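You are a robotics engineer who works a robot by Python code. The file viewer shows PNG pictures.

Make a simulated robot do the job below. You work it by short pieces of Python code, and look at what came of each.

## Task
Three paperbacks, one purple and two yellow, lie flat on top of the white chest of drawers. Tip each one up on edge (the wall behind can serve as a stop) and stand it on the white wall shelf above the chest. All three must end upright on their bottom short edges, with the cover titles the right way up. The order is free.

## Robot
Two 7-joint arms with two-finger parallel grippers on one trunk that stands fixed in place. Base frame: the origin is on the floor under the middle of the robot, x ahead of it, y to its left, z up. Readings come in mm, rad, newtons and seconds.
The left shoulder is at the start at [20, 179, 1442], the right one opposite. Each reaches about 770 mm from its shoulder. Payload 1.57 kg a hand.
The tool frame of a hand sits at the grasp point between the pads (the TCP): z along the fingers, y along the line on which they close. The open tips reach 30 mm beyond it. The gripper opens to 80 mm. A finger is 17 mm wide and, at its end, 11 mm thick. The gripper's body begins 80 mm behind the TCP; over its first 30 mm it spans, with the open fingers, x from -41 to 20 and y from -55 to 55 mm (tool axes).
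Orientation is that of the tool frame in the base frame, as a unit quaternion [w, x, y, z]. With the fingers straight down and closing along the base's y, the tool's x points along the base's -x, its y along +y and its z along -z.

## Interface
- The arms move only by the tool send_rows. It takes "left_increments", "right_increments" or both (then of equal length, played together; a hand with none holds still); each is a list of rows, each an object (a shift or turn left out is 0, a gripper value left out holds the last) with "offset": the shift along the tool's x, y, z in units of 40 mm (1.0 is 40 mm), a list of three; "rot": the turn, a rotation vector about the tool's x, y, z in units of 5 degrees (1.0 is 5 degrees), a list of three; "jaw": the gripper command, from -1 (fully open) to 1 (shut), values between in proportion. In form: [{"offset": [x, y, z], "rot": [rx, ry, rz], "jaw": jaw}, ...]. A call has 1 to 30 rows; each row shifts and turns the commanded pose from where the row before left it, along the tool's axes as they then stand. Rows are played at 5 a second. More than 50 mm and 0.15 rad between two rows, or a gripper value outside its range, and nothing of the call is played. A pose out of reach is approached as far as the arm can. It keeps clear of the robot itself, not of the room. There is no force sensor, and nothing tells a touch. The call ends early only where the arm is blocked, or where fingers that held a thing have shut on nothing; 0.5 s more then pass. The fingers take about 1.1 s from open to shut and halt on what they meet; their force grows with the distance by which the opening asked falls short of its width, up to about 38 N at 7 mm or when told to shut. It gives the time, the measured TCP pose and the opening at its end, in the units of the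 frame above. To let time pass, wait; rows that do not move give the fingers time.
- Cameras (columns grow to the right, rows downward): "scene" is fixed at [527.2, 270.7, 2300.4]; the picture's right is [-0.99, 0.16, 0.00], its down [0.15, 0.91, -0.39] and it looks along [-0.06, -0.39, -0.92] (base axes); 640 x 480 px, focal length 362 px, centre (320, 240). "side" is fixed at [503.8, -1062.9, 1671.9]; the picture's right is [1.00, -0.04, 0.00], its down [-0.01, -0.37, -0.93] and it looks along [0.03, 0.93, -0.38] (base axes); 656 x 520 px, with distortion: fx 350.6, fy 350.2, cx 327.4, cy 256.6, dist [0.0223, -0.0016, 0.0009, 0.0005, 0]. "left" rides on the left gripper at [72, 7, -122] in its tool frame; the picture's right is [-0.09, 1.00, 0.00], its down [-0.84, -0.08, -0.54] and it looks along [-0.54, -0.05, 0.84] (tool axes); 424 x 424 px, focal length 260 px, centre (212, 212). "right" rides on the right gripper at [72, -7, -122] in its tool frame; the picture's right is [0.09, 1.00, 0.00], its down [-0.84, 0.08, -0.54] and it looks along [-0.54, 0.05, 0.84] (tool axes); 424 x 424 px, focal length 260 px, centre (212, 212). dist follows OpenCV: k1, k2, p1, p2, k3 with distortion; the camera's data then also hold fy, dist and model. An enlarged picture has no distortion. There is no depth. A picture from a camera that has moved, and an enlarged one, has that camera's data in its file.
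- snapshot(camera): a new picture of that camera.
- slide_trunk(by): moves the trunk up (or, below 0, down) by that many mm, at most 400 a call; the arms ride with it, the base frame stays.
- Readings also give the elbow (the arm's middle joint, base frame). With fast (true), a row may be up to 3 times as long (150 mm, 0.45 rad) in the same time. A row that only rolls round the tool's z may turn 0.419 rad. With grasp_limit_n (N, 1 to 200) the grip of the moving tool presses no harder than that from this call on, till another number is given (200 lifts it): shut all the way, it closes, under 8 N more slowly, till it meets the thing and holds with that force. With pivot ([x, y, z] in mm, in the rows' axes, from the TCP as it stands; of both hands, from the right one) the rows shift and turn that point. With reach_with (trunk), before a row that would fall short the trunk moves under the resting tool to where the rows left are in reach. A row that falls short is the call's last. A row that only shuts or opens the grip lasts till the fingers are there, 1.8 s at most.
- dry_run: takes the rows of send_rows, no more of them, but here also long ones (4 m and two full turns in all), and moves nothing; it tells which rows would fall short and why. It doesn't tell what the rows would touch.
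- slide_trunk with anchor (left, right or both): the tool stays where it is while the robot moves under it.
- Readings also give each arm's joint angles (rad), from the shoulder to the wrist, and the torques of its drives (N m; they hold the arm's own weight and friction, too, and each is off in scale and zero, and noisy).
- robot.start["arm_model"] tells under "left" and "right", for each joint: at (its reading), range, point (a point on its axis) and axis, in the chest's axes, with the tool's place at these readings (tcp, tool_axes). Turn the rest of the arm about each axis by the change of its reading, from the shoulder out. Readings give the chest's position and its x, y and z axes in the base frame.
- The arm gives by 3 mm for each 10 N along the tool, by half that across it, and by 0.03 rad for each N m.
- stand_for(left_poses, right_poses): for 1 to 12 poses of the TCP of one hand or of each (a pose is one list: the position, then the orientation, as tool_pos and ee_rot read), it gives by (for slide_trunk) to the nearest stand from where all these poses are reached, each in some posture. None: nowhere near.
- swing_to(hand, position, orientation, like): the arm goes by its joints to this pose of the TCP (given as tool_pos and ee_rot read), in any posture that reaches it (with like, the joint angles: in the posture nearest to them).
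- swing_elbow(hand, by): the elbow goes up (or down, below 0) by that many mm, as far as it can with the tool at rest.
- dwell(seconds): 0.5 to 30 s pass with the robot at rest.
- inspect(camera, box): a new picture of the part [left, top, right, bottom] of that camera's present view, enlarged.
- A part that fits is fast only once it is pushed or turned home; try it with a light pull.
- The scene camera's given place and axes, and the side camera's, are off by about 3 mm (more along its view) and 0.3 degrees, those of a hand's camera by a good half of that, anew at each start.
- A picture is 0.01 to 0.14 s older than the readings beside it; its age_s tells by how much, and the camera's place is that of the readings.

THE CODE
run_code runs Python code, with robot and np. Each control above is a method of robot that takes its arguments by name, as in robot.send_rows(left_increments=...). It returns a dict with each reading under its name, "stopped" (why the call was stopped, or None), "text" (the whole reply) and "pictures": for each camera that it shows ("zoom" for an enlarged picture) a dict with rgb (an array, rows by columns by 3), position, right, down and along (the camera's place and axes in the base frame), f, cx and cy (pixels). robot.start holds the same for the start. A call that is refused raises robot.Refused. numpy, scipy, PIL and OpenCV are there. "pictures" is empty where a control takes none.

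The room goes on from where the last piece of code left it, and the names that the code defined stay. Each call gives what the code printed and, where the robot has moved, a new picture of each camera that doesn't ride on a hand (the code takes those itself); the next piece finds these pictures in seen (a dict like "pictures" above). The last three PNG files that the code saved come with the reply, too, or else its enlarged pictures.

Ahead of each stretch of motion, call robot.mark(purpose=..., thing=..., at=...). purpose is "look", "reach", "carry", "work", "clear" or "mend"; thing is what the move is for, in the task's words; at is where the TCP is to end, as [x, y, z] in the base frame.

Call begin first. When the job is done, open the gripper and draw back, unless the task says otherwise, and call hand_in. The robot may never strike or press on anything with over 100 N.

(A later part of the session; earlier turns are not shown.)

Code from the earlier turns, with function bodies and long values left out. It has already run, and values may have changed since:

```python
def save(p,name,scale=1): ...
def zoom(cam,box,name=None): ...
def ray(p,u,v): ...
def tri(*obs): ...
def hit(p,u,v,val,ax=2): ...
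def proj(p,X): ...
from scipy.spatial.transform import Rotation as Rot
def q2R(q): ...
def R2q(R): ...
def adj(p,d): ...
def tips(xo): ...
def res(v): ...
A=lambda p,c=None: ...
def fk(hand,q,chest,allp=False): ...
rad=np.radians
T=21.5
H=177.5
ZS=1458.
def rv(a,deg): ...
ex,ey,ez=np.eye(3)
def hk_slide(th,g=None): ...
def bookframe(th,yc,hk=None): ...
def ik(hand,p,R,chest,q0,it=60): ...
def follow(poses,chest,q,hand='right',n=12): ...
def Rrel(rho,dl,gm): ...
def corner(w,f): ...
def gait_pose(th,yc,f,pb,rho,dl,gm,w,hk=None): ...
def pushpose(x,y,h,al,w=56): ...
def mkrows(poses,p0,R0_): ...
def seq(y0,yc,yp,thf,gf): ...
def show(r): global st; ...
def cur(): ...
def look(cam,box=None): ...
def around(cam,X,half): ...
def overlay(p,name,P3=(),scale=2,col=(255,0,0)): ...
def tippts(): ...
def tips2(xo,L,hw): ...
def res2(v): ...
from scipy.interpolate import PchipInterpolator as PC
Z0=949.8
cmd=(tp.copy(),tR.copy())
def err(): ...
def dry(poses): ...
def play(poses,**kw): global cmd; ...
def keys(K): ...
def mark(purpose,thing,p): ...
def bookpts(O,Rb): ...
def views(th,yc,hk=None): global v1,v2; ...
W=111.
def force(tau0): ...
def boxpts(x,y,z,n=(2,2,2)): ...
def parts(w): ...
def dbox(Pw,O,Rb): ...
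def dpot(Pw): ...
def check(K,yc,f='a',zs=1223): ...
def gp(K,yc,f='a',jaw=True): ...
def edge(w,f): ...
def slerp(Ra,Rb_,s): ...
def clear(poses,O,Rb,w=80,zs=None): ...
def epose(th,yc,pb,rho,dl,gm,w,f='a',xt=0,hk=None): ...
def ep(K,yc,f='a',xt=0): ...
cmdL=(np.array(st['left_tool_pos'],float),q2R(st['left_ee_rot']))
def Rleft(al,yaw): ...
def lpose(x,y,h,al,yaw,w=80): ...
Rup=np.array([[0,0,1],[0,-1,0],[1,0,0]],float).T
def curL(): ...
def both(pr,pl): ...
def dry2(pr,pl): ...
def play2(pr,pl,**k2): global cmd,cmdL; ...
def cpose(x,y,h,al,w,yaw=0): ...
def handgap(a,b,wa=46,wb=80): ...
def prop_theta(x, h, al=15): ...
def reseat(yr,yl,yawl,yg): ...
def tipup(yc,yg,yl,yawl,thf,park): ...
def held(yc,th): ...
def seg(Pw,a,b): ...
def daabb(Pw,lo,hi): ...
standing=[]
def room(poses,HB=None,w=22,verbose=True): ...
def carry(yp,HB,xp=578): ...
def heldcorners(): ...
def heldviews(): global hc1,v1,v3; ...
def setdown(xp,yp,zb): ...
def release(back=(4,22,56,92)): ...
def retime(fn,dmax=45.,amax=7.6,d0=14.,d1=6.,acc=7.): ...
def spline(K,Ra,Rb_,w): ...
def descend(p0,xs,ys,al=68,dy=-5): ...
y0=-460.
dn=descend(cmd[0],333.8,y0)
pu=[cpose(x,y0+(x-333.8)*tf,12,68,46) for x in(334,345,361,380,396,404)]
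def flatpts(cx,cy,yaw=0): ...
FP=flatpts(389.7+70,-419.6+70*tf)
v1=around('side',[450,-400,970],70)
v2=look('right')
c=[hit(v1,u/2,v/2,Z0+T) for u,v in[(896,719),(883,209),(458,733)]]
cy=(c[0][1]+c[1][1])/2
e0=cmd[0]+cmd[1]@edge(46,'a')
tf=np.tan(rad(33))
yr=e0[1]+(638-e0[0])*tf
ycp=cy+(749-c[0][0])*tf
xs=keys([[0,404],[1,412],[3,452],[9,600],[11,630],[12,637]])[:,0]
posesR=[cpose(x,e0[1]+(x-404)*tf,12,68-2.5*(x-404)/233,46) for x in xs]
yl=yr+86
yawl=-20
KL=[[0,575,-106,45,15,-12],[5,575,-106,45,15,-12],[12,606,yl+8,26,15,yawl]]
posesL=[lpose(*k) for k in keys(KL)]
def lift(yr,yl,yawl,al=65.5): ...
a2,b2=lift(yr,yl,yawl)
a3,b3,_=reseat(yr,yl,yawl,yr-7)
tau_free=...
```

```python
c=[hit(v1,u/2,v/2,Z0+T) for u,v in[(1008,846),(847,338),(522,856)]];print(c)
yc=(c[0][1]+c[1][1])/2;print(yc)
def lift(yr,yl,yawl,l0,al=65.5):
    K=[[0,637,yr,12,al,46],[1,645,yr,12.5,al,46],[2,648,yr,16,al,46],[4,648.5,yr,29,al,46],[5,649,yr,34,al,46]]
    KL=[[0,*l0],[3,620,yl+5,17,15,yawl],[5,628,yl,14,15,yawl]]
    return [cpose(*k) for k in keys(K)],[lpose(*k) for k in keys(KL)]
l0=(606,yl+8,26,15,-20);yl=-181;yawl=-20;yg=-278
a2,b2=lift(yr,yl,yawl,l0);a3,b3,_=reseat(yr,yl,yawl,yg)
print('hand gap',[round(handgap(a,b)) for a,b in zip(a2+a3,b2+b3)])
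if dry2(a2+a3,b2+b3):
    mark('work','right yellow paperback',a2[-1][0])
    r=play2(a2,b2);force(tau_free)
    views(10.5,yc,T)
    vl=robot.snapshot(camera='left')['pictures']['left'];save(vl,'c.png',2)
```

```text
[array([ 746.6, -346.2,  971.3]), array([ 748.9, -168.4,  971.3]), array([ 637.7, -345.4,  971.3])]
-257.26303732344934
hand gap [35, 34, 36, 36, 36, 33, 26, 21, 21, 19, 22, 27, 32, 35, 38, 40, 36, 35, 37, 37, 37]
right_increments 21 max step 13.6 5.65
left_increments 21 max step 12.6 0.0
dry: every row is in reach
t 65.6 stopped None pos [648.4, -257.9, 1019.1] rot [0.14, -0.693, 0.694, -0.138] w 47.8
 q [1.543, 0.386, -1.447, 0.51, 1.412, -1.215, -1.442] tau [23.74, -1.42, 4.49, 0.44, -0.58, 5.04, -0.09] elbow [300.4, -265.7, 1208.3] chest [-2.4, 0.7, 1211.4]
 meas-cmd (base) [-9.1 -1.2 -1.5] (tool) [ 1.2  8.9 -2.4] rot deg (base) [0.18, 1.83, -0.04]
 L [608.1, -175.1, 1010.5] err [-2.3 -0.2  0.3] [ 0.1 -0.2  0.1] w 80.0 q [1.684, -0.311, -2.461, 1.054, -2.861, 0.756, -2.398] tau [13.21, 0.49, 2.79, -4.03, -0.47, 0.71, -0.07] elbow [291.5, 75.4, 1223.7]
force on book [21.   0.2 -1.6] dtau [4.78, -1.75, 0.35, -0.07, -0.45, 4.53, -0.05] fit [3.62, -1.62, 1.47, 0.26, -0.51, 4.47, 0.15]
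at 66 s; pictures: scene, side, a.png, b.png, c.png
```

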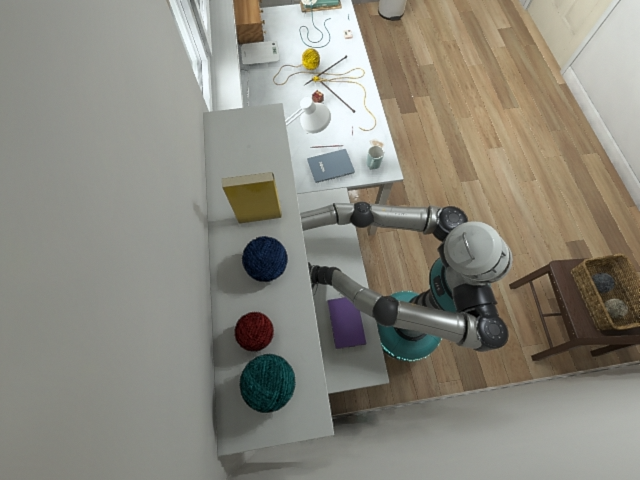

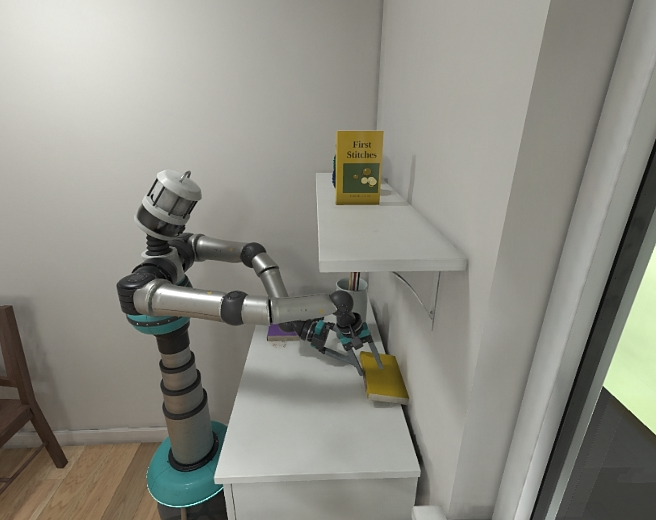

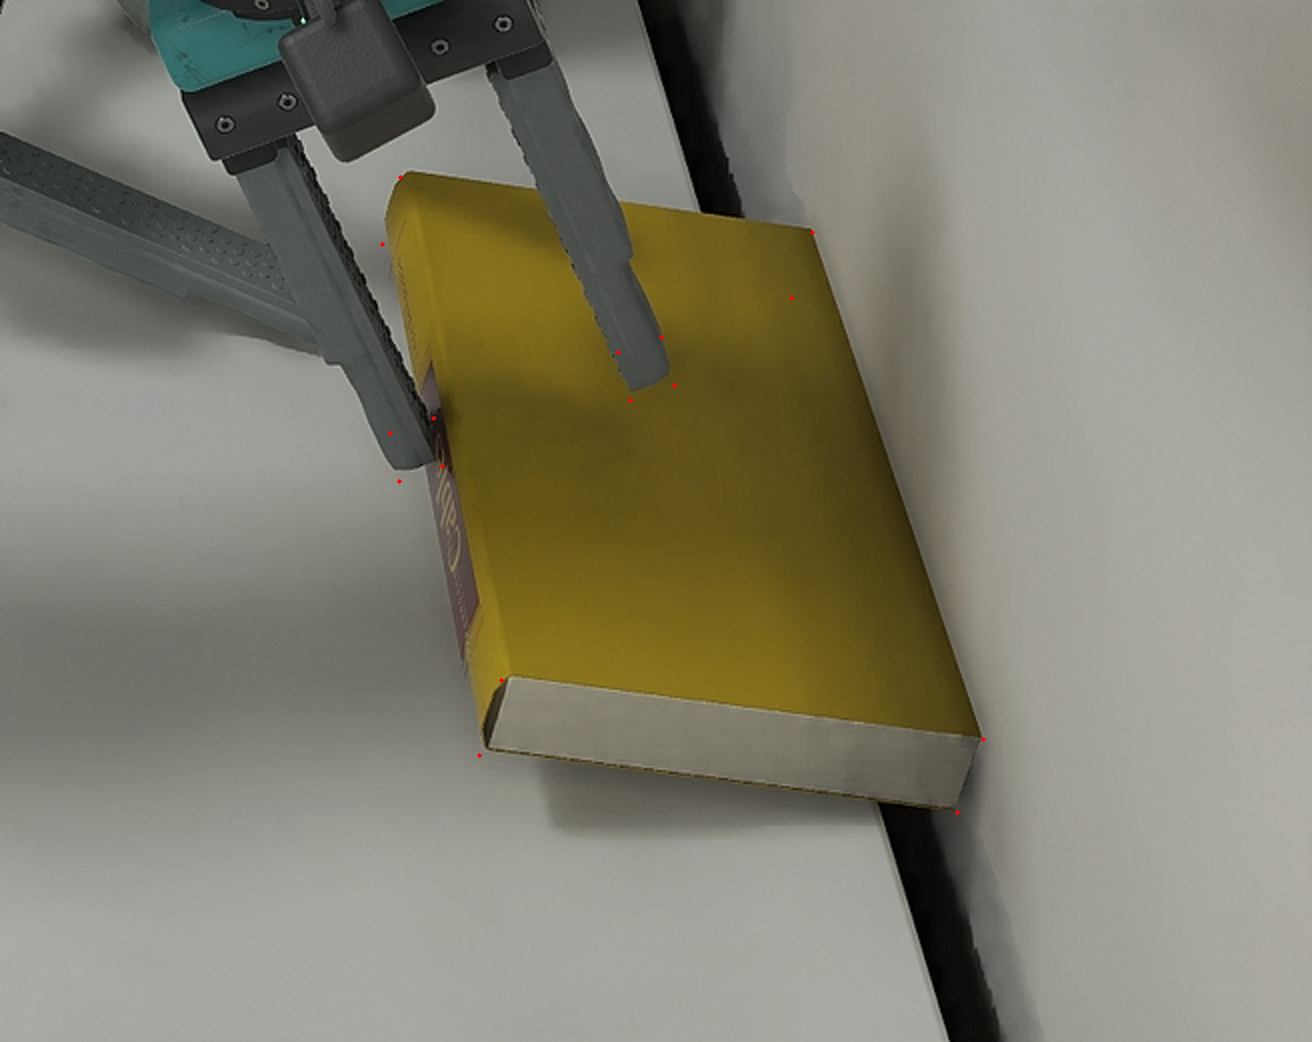

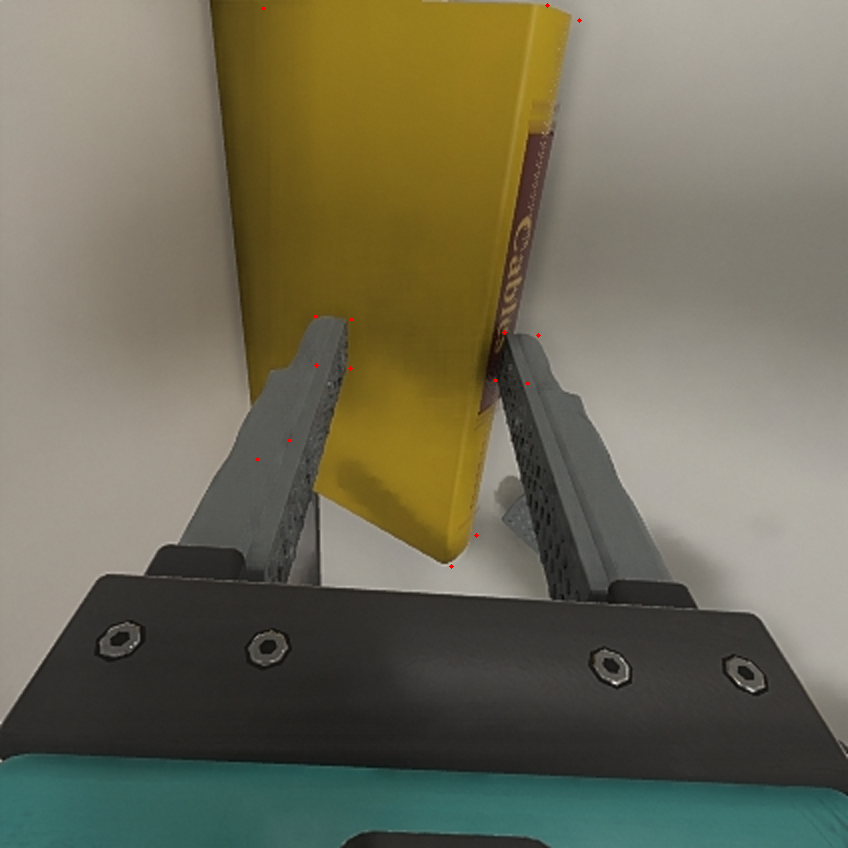

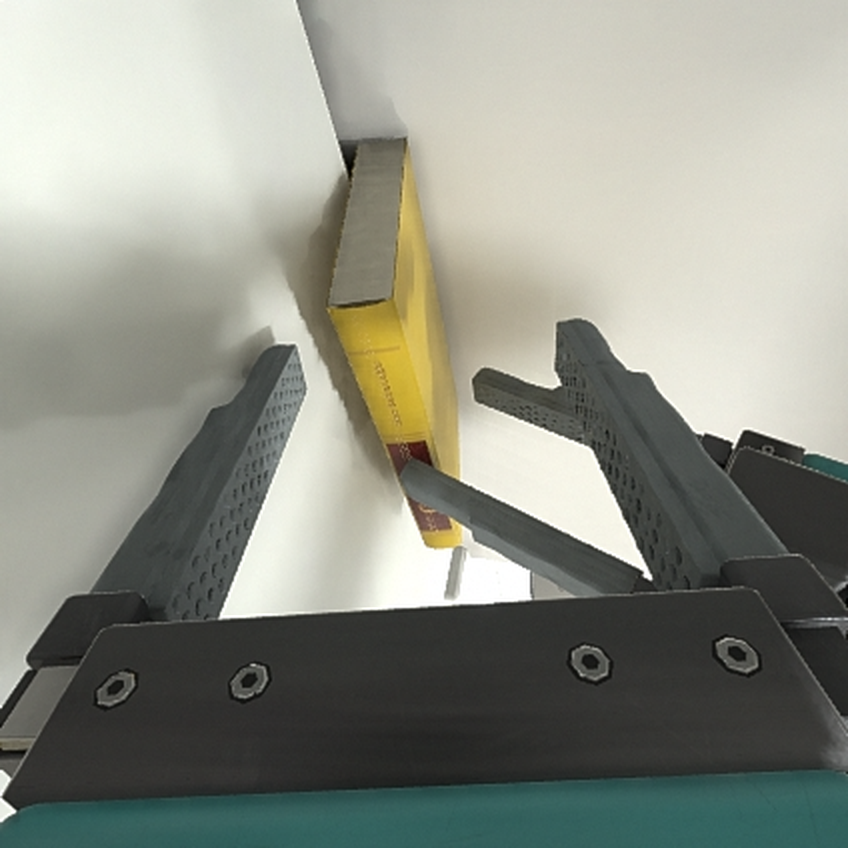

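```python
def reseat(yr,yl,yawl,yg,al=65.5,h=34):
    t=np.tan(rad(yawl))
    KL=[[0,628,yl,14,15,yawl],[1,636,yl+8*t,14,15,yawl],[3,656,yl+28*t,14.5,15,yawl],[4,657,yl+28*t,16.5,15,yawl],[5,657,yl+28*t,17.5,15,yawl],[9,660,yl+28*t,29,15,yawl],[11,661,yl+28*t,32.5,15,yawl],[15,661,yl+28*t,33,15,yawl]]
    K=[[0,649,yr,h,al,46],[3,649,yr,h,al,46],[4,643,yr,h,al-1,46],[5,632,yr,h,61,46],[7,624,(yr+yg)/2,33,50,46],[9,624,yg,30,42,46],[11,638,yg,23,40,46],[14,668,yg,13.5,40,46],[15,672,yg,13,40,46]]
    return [cpose(*k) for k in keys(K)],[lpose(*k) for k in keys(KL)],keys(KL)
a3,b3,_=reseat(yr,yl,yawl,yg)
if dry2(a3,b3):
    mark('work','right yellow paperback',a3[-1][0])
    r=play2(a3,b3)
    views(25,yc)
```

```text
right_increments 15 max step 13.3 5.61
left_increments 15 max step 12.6 0.0
dry: every row is in reach
t 69.1 stopped None pos [663.9, -277.5, 999.8] rot [0.297, -0.641, 0.642, -0.298] w 45.7
 q [1.398, 0.756, -1.546, 1.161, 0.983, -0.672, -0.887] tau [17.83, 0.58, 6.26, 0.4, -0.32, 0.73, -0.04] elbow [247.9, -355.7, 1173.1] chest [0.2, 0.2, 1212.7]
 meas-cmd (base) [0.1 0.2 0.1] (tool) [-0.2 -0.1  0. ] rot deg (base) [-0.04, 0.24, -0.11]
 L [643.3, -185.7, 1028.0] err [-0.1 -0.6 -1.2] [0.  0.2 0.2] w 80.0 q [1.581, -0.325, -2.33, 0.775, -2.81, 0.593, -2.641] tau [14.69, 0.09, 2.79, -4.15, -0.74, 0.9, -0.07] elbow [288.2, 68.2, 1193.4]
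at 69 s; pictures: scene, side, a.png, b.png
```

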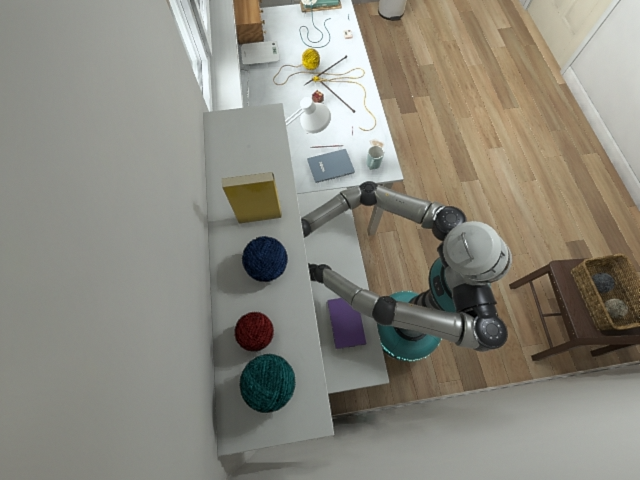

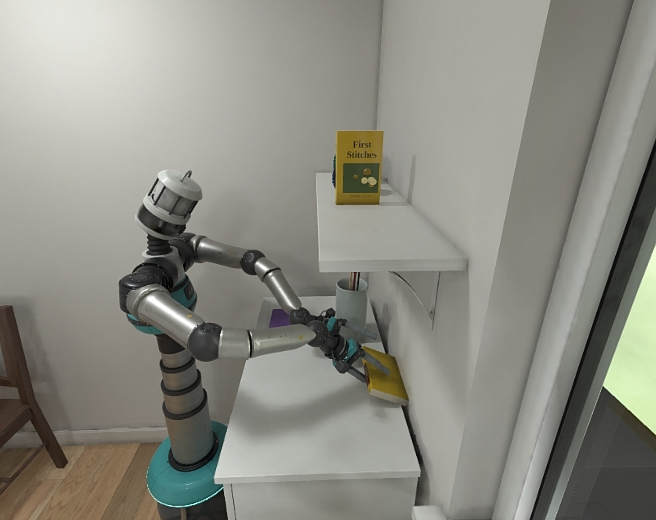

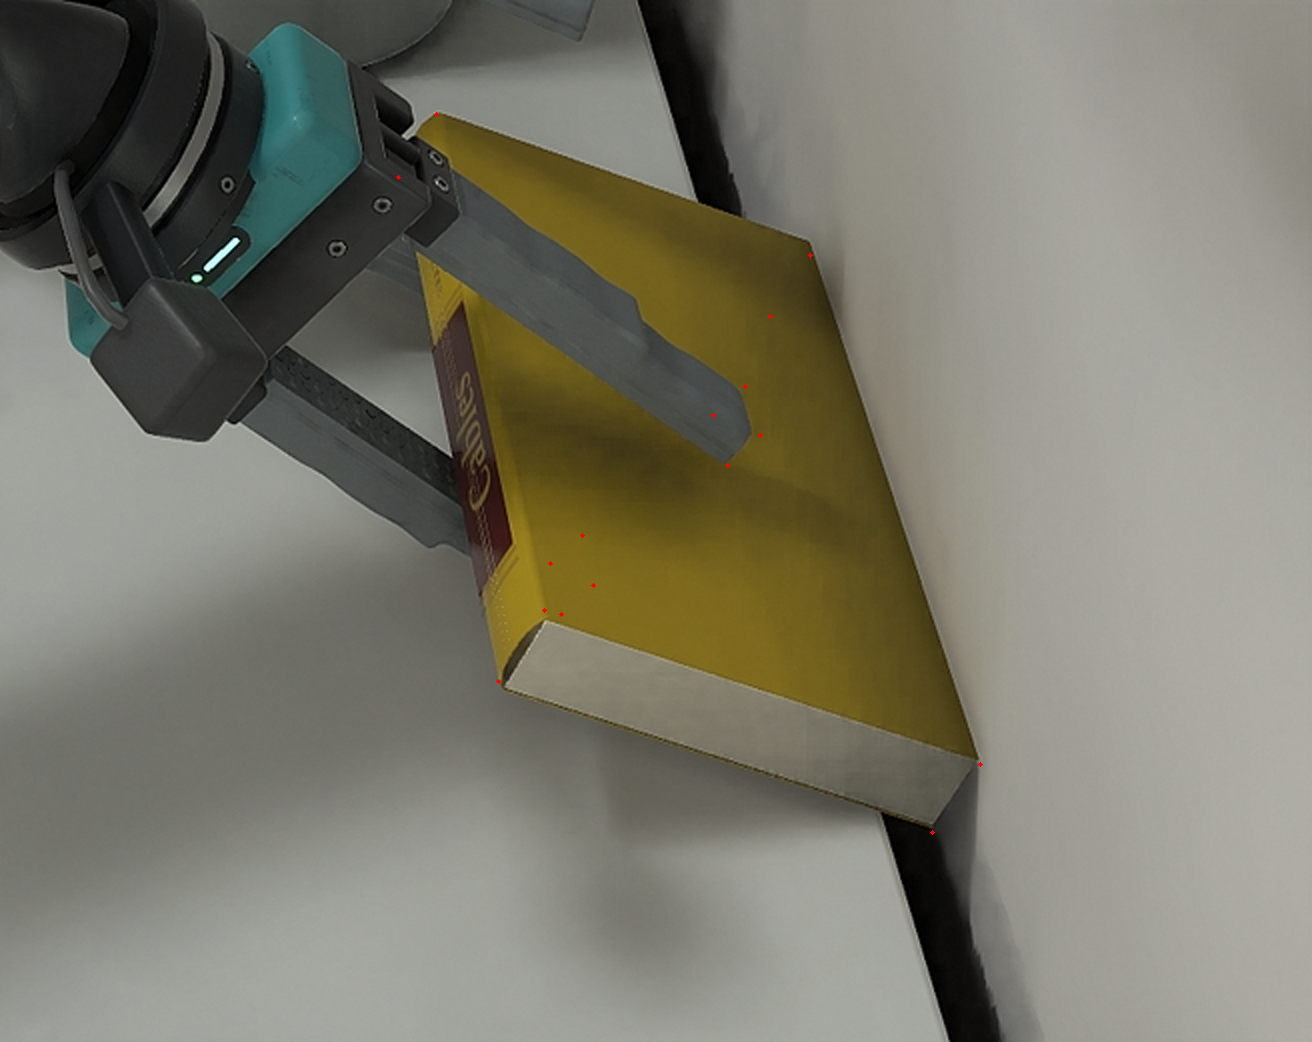

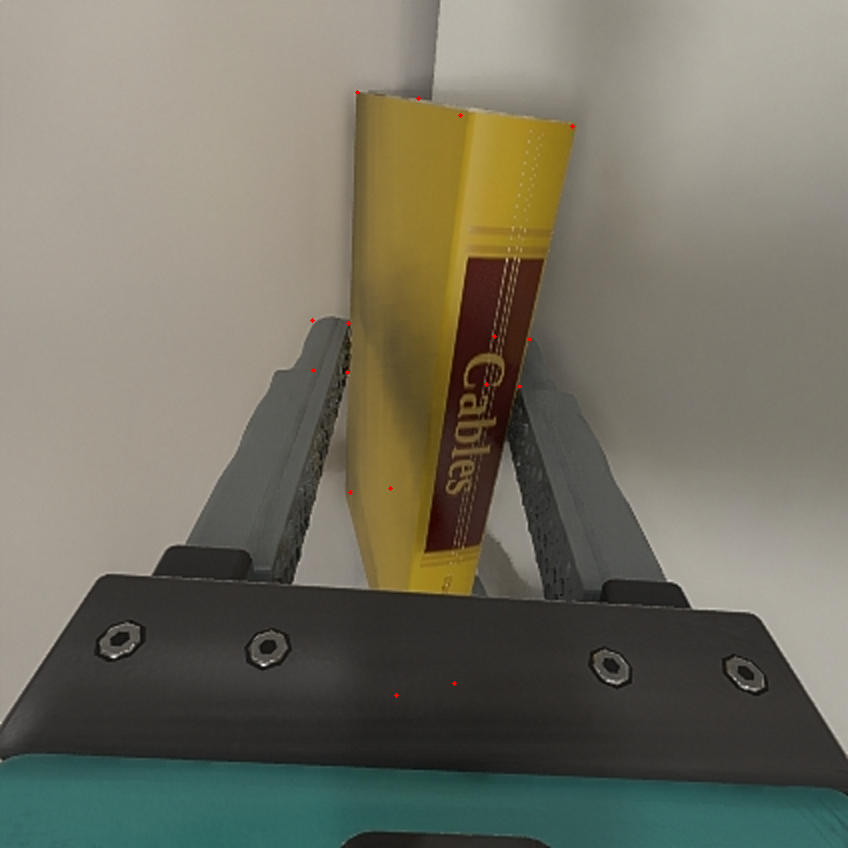

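```python
posesR,posesL=tipup(yc,yg,yl,yawl,54,(565,-142,50))
print('pot',min(dpot((np.vstack(list(parts(80).values()))*[1,-1,1])@R.T+p) for p,R in posesL),'hand gap',min(handgap(a,b) for a,b in zip(posesR,posesL)))
if dry2(posesR,posesL):
    mark('work','right yellow paperback',posesR[-1][0])
    r=play2(posesR,posesL)
    views(54,yc)
    vl=robot.snapshot(camera='left')['pictures']['left'];save(vl,'c.png',2)
    HB=held(yc,54);print(HB.min(0),HB.max(0));hc0=look('right',[150,55,290,195])
```

```text
pot 17.268000004615985 hand gap 35.660023799840545
right_increments 11 max step 7.1 2.54
left_increments 11 max step 22.2 0.0
dry: every row is in reach
t 71.8 stopped None pos [686.3, -278.4, 1027.1] rot [-0.222, 0.673, -0.671, 0.218] w 21.8
 q [1.513, 0.473, -1.468, 0.606, 1.389, -0.942, -1.414] tau [17.81, 1.11, 3.4, -0.05, -0.2, 0.24, -0.13] elbow [293.3, -287.9, 1199.2] chest [0.0, -0.4, 1212.2]
 meas-cmd (base) [ 0.1 -0.7  0.8] (tool) [ 0.7 -0.5 -0.6] rot deg (base) [0.26, -0.25, 0.25]
 L [547.7, -137.1, 1046.9] err [ 0.3 -1.2  0.7] [-0.1  0.   0.1] w 80.0 q [1.958, -0.199, -2.456, 1.597, -2.859, 0.998, -2.248] tau [12.36, 3.9, 3.09, -2.93, -0.52, 0.94, -0.08] elbow [289.8, 107.2, 1296.1]
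[-109.2  -10.8  -19. ] [68.3 10.8 92. ]
at 72 s; pictures: scene, side, a.png, b.png, c.png
```

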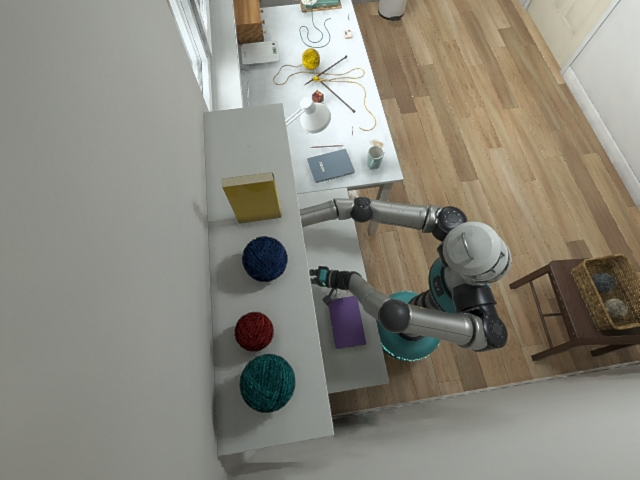

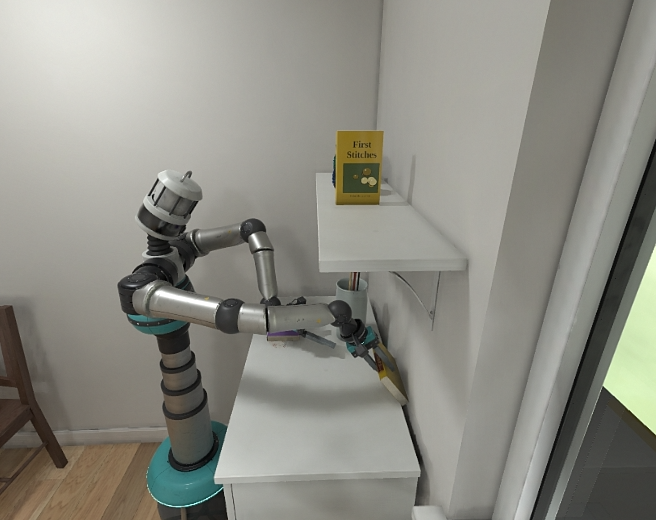

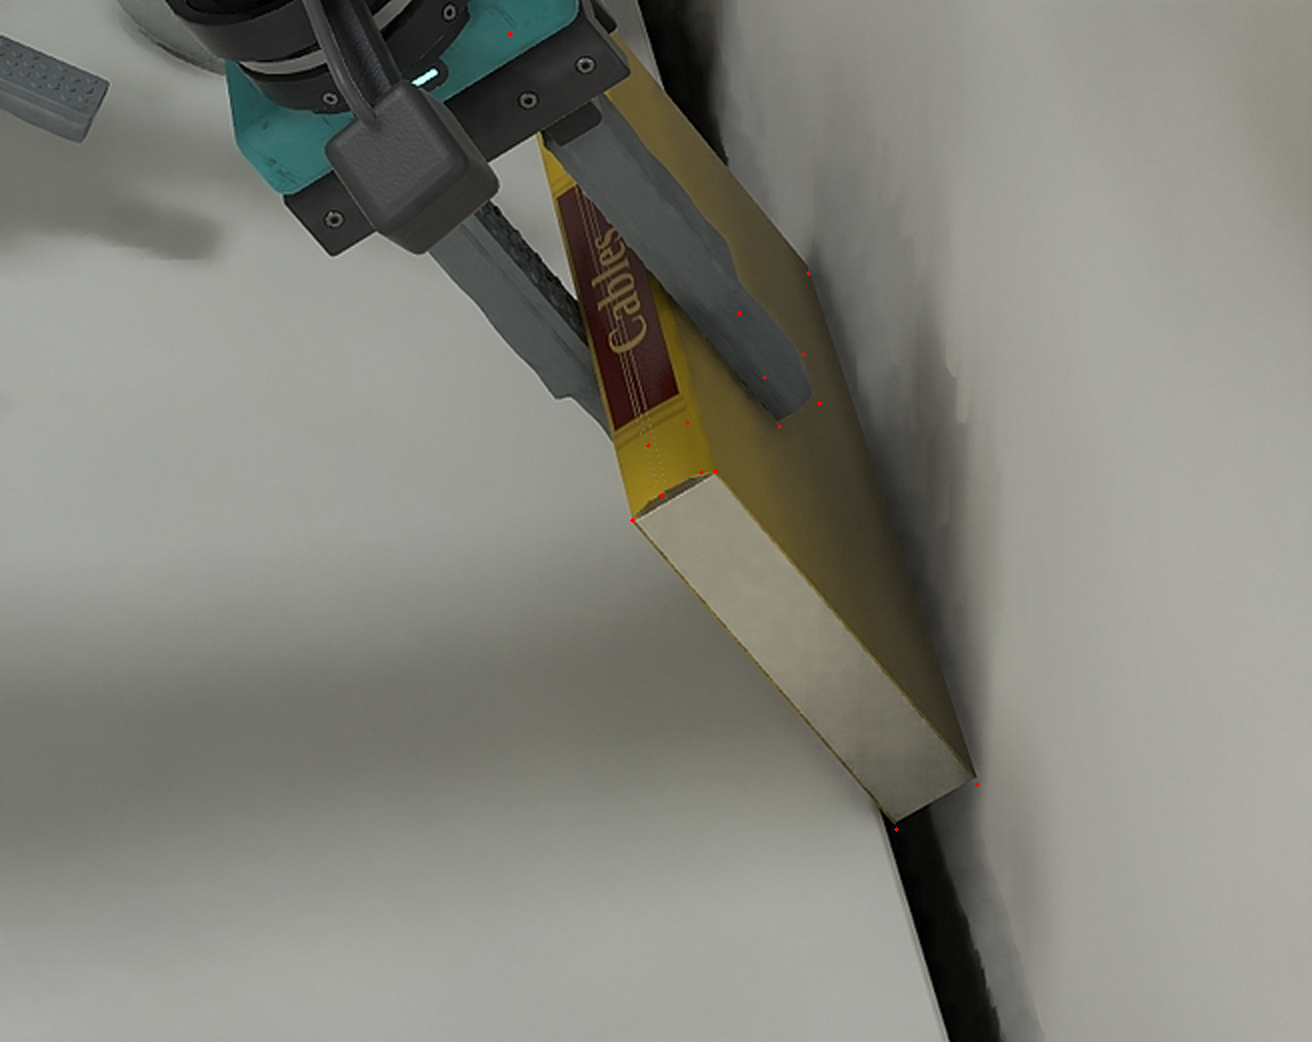

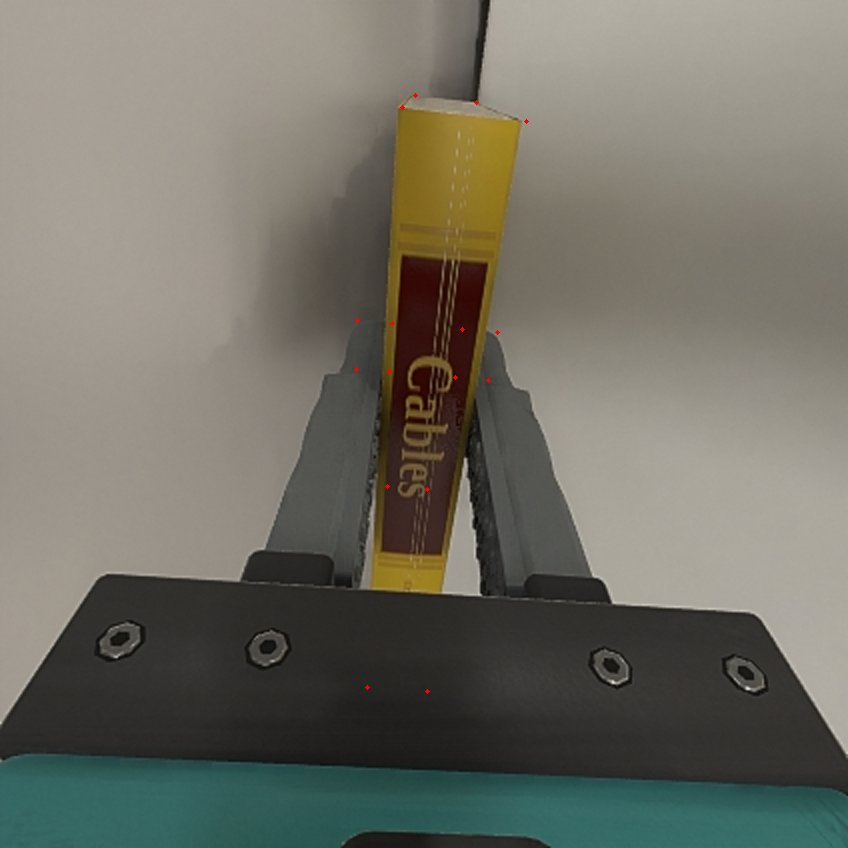

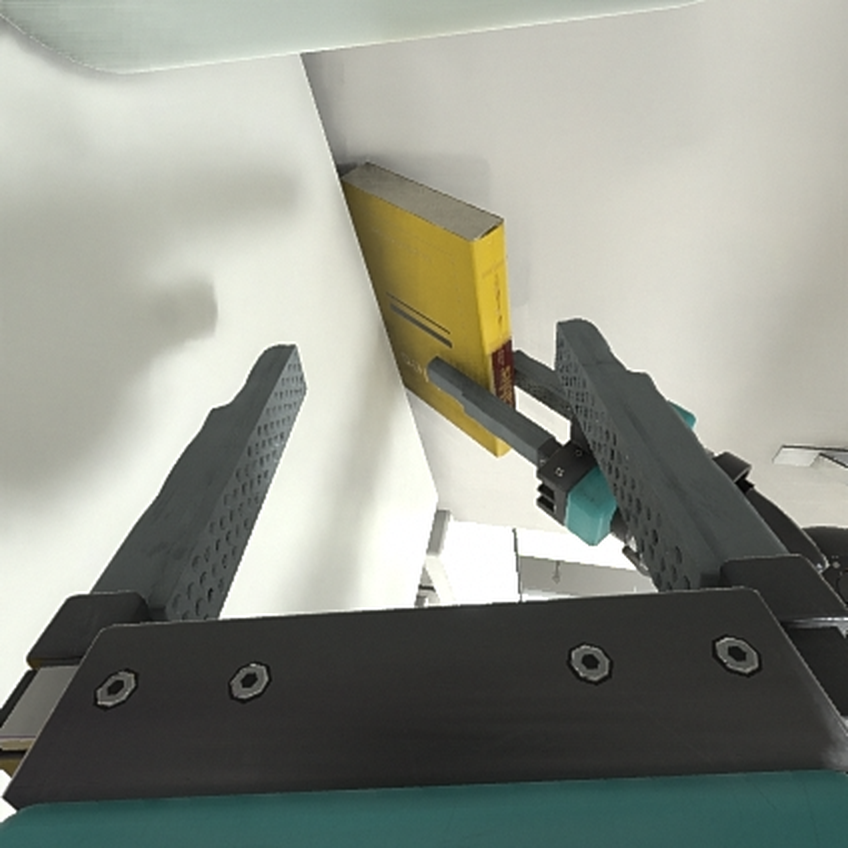

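```python
def carry(yp,HB,xp=578):
    p0,R0_=cmd;zb=ZS-HB[:,0].min();y0=p0[1];ym=min(-315,y0-50)
    K=[[0,*p0,0],[2,p0[0]-14,y0-5,p0[2]+25,0],[6,612,.25*y0+.75*ym,1135,.1],[11,465,ym,1250,.38],[15,385,ym+5,1380,.67],[19,372,(ym+yp)/2,zb-40,.92],[21,392,.25*ym+.75*yp,zb+14,.99],[23,455,yp-5,zb+26,1],[26,xp-18,yp,zb+19,1],[28,xp,yp,zb+9,1]]
    return [(k[:3],slerp(R0_,Rup,k[3])) for k in keys(K)]
posesR=carry(-242,HB);room(posesR[1:-3],HB,22,False);room(posesR[-3:],HB,22,False)
if dry2(posesR,None):
    mark('carry','right yellow paperback',[578,-242,ZS-HB[:,0].min()])
    r=play2(posesR,None);heldviews()
```

```text
min: shelf   22 pot  105 wall   14 left   52 bracket  124 yarn  133 books   35 reach  297
min: shelf    9 pot  249 wall   79 left  363 bracket  173 yarn  127 books   29 reach  503
right_increments 28 max step 40.3 7.71
dry: every row is in reach
t 77.9 stopped None pos [577.5, -241.3, 1577.0] rot [0.0, 0.708, 0.001, 0.706] w 21.8
 q [2.241, 0.63, -1.29, 1.091, 1.031, -1.011, -2.63] tau [15.53, -3.61, 4.96, -0.47, -0.47, 1.43, -0.05] elbow [211.7, -327.6, 1375.6] chest [0.2, -0.6, 1212.6]
 meas-cmd (base) [-0.5  0.7  0.8] (tool) [ 0.8 -0.7 -0.5] rot deg (base) [-0.08, 0.16, 0.08]
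at 78 s; pictures: scene, side, b.png, a.png, c.png
```

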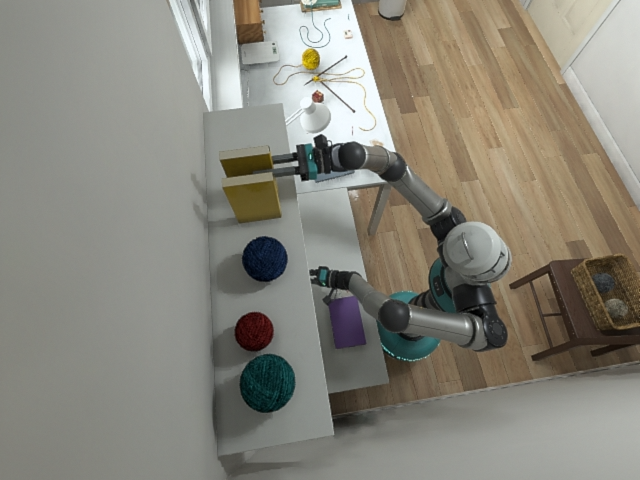

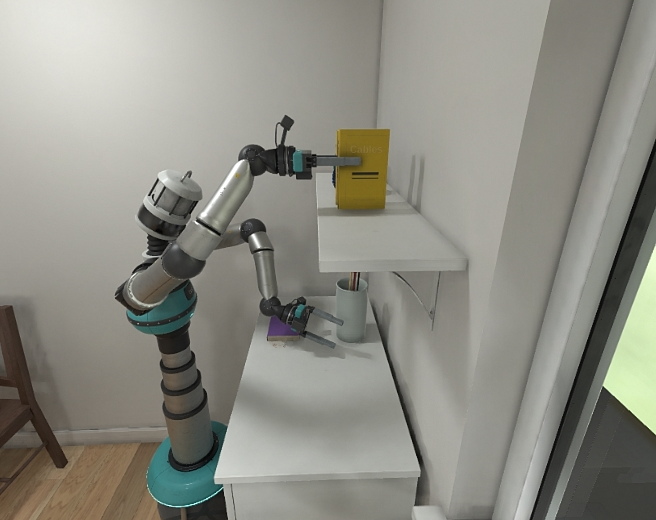

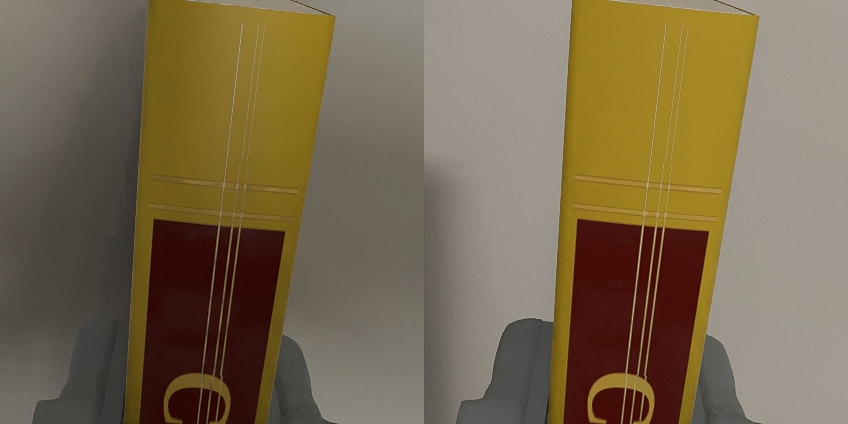

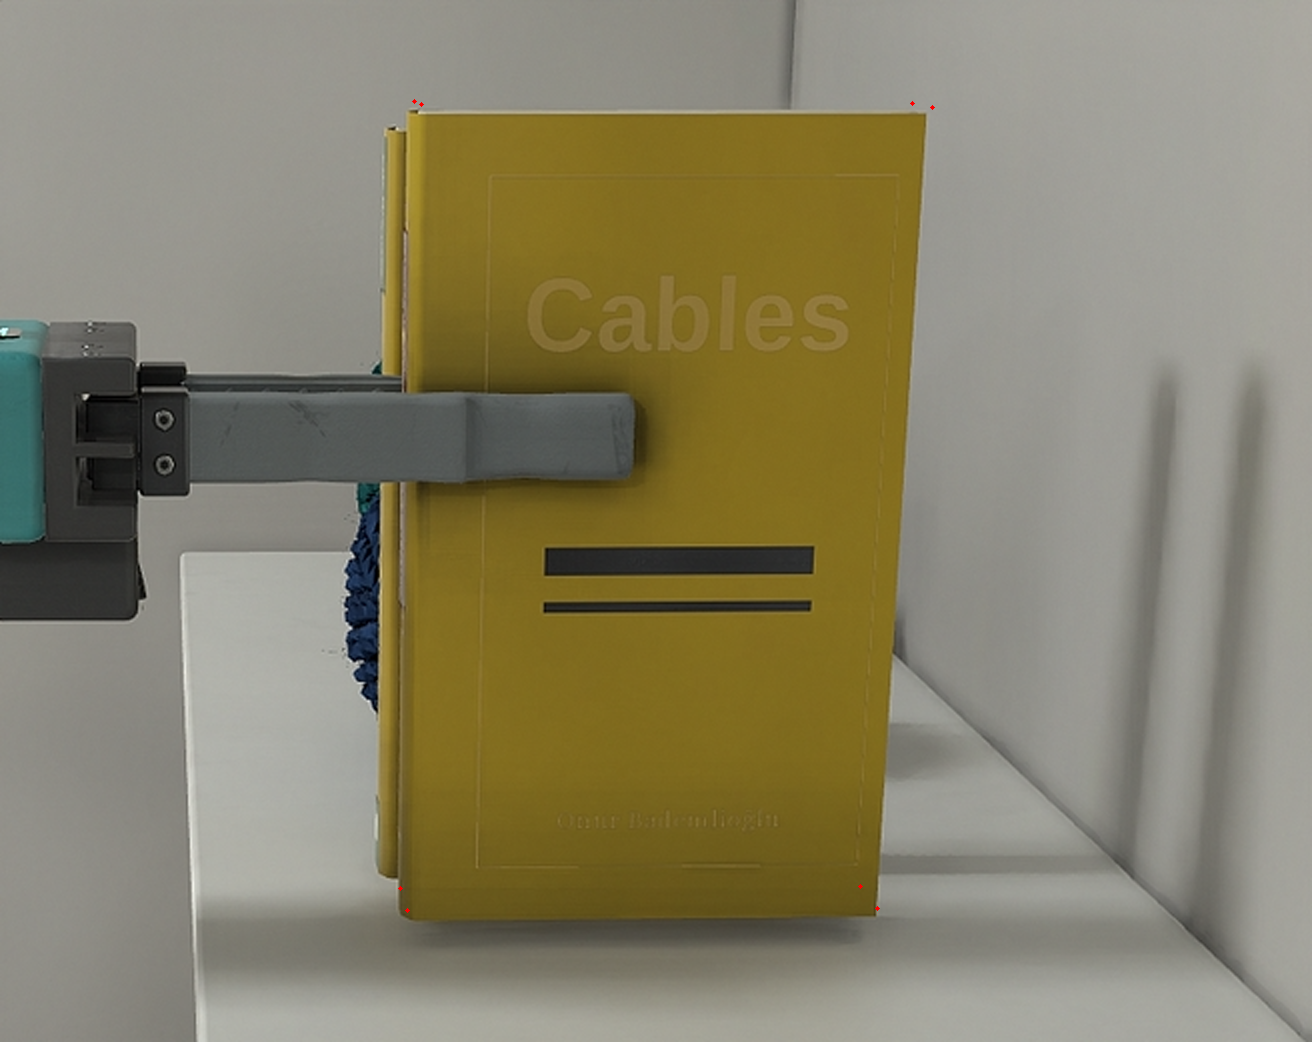

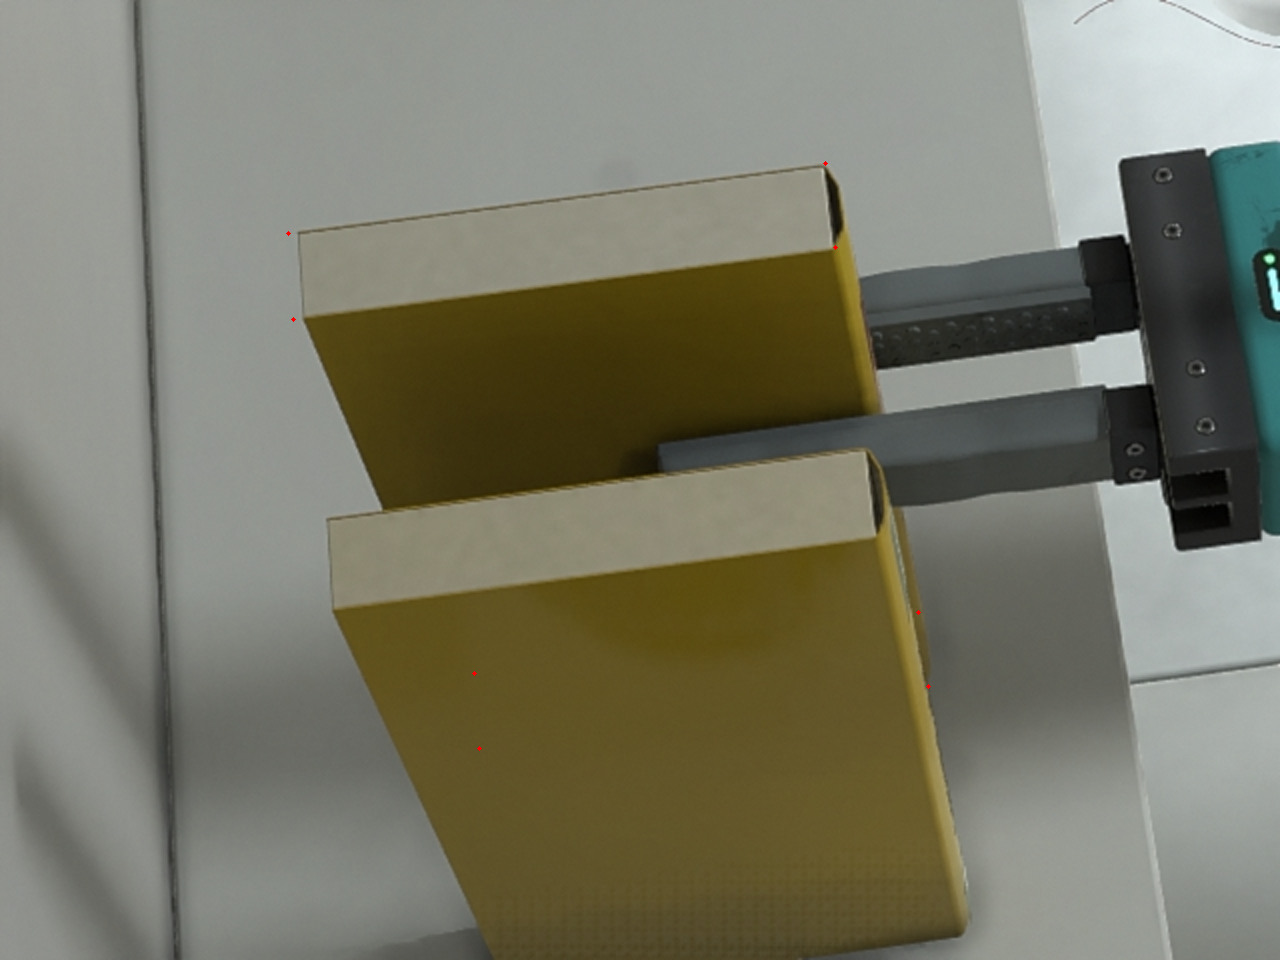

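```python
zb=ZS-HB[:,0].min()+1
r=play2(setdown(578,-242,zb-.5)[:2]+[(np.array([578,-242,zb-.8]),Rup)],None)
if r['stopped'] is None and r['right_joint torques'][5]<1.0:
    rel=release();mark('clear','right yellow paperback',rel[-1][0]);r=play2(rel,None)
    standing.append(([556,-253,1458],[668,-231,1636]))
v3=around('scene',[390,40,970],60);overlay(v3,'c.png',flatpts(389.7,40))
```

```text
t 78.8 stopped None pos [577.1, -240.9, 1571.2] rot [-0.001, 0.706, 0.001, 0.708] w 21.8
 q [2.227, 0.654, -1.29, 1.138, 1.014, -1.007, -2.599] tau [11.2, -2.33, 3.55, -0.78, -0.21, 0.17, -0.08] elbow [212.3, -331.6, 1372.0] chest [0.0, -0.3, 1212.7]
 meas-cmd (base) [-0.9  1.1  3.8] (tool) [ 3.8 -1.1 -0.9] rot deg (base) [0.0, -0.16, 0.16]
t 81.1 stopped None pos [487.0, -240.6, 1570.6] rot [-0.001, 0.705, 0.0, 0.709] w 45.9
 q [2.323, 0.848, -1.274, 1.524, 1.051, -1.213, -2.452] tau [10.73, -4.34, 4.25, -2.06, -0.35, 0.83, -0.11] elbow [171.1, -382.0, 1364.5] chest [0.2, -0.5, 1211.8]
 meas-cmd (base) [1.  1.4 2.2] (tool) [ 2.2 -1.4  1. ] rot deg (base) [0.08, -0.32, 0.08]
at 81 s; pictures: scene, side, c.png
```

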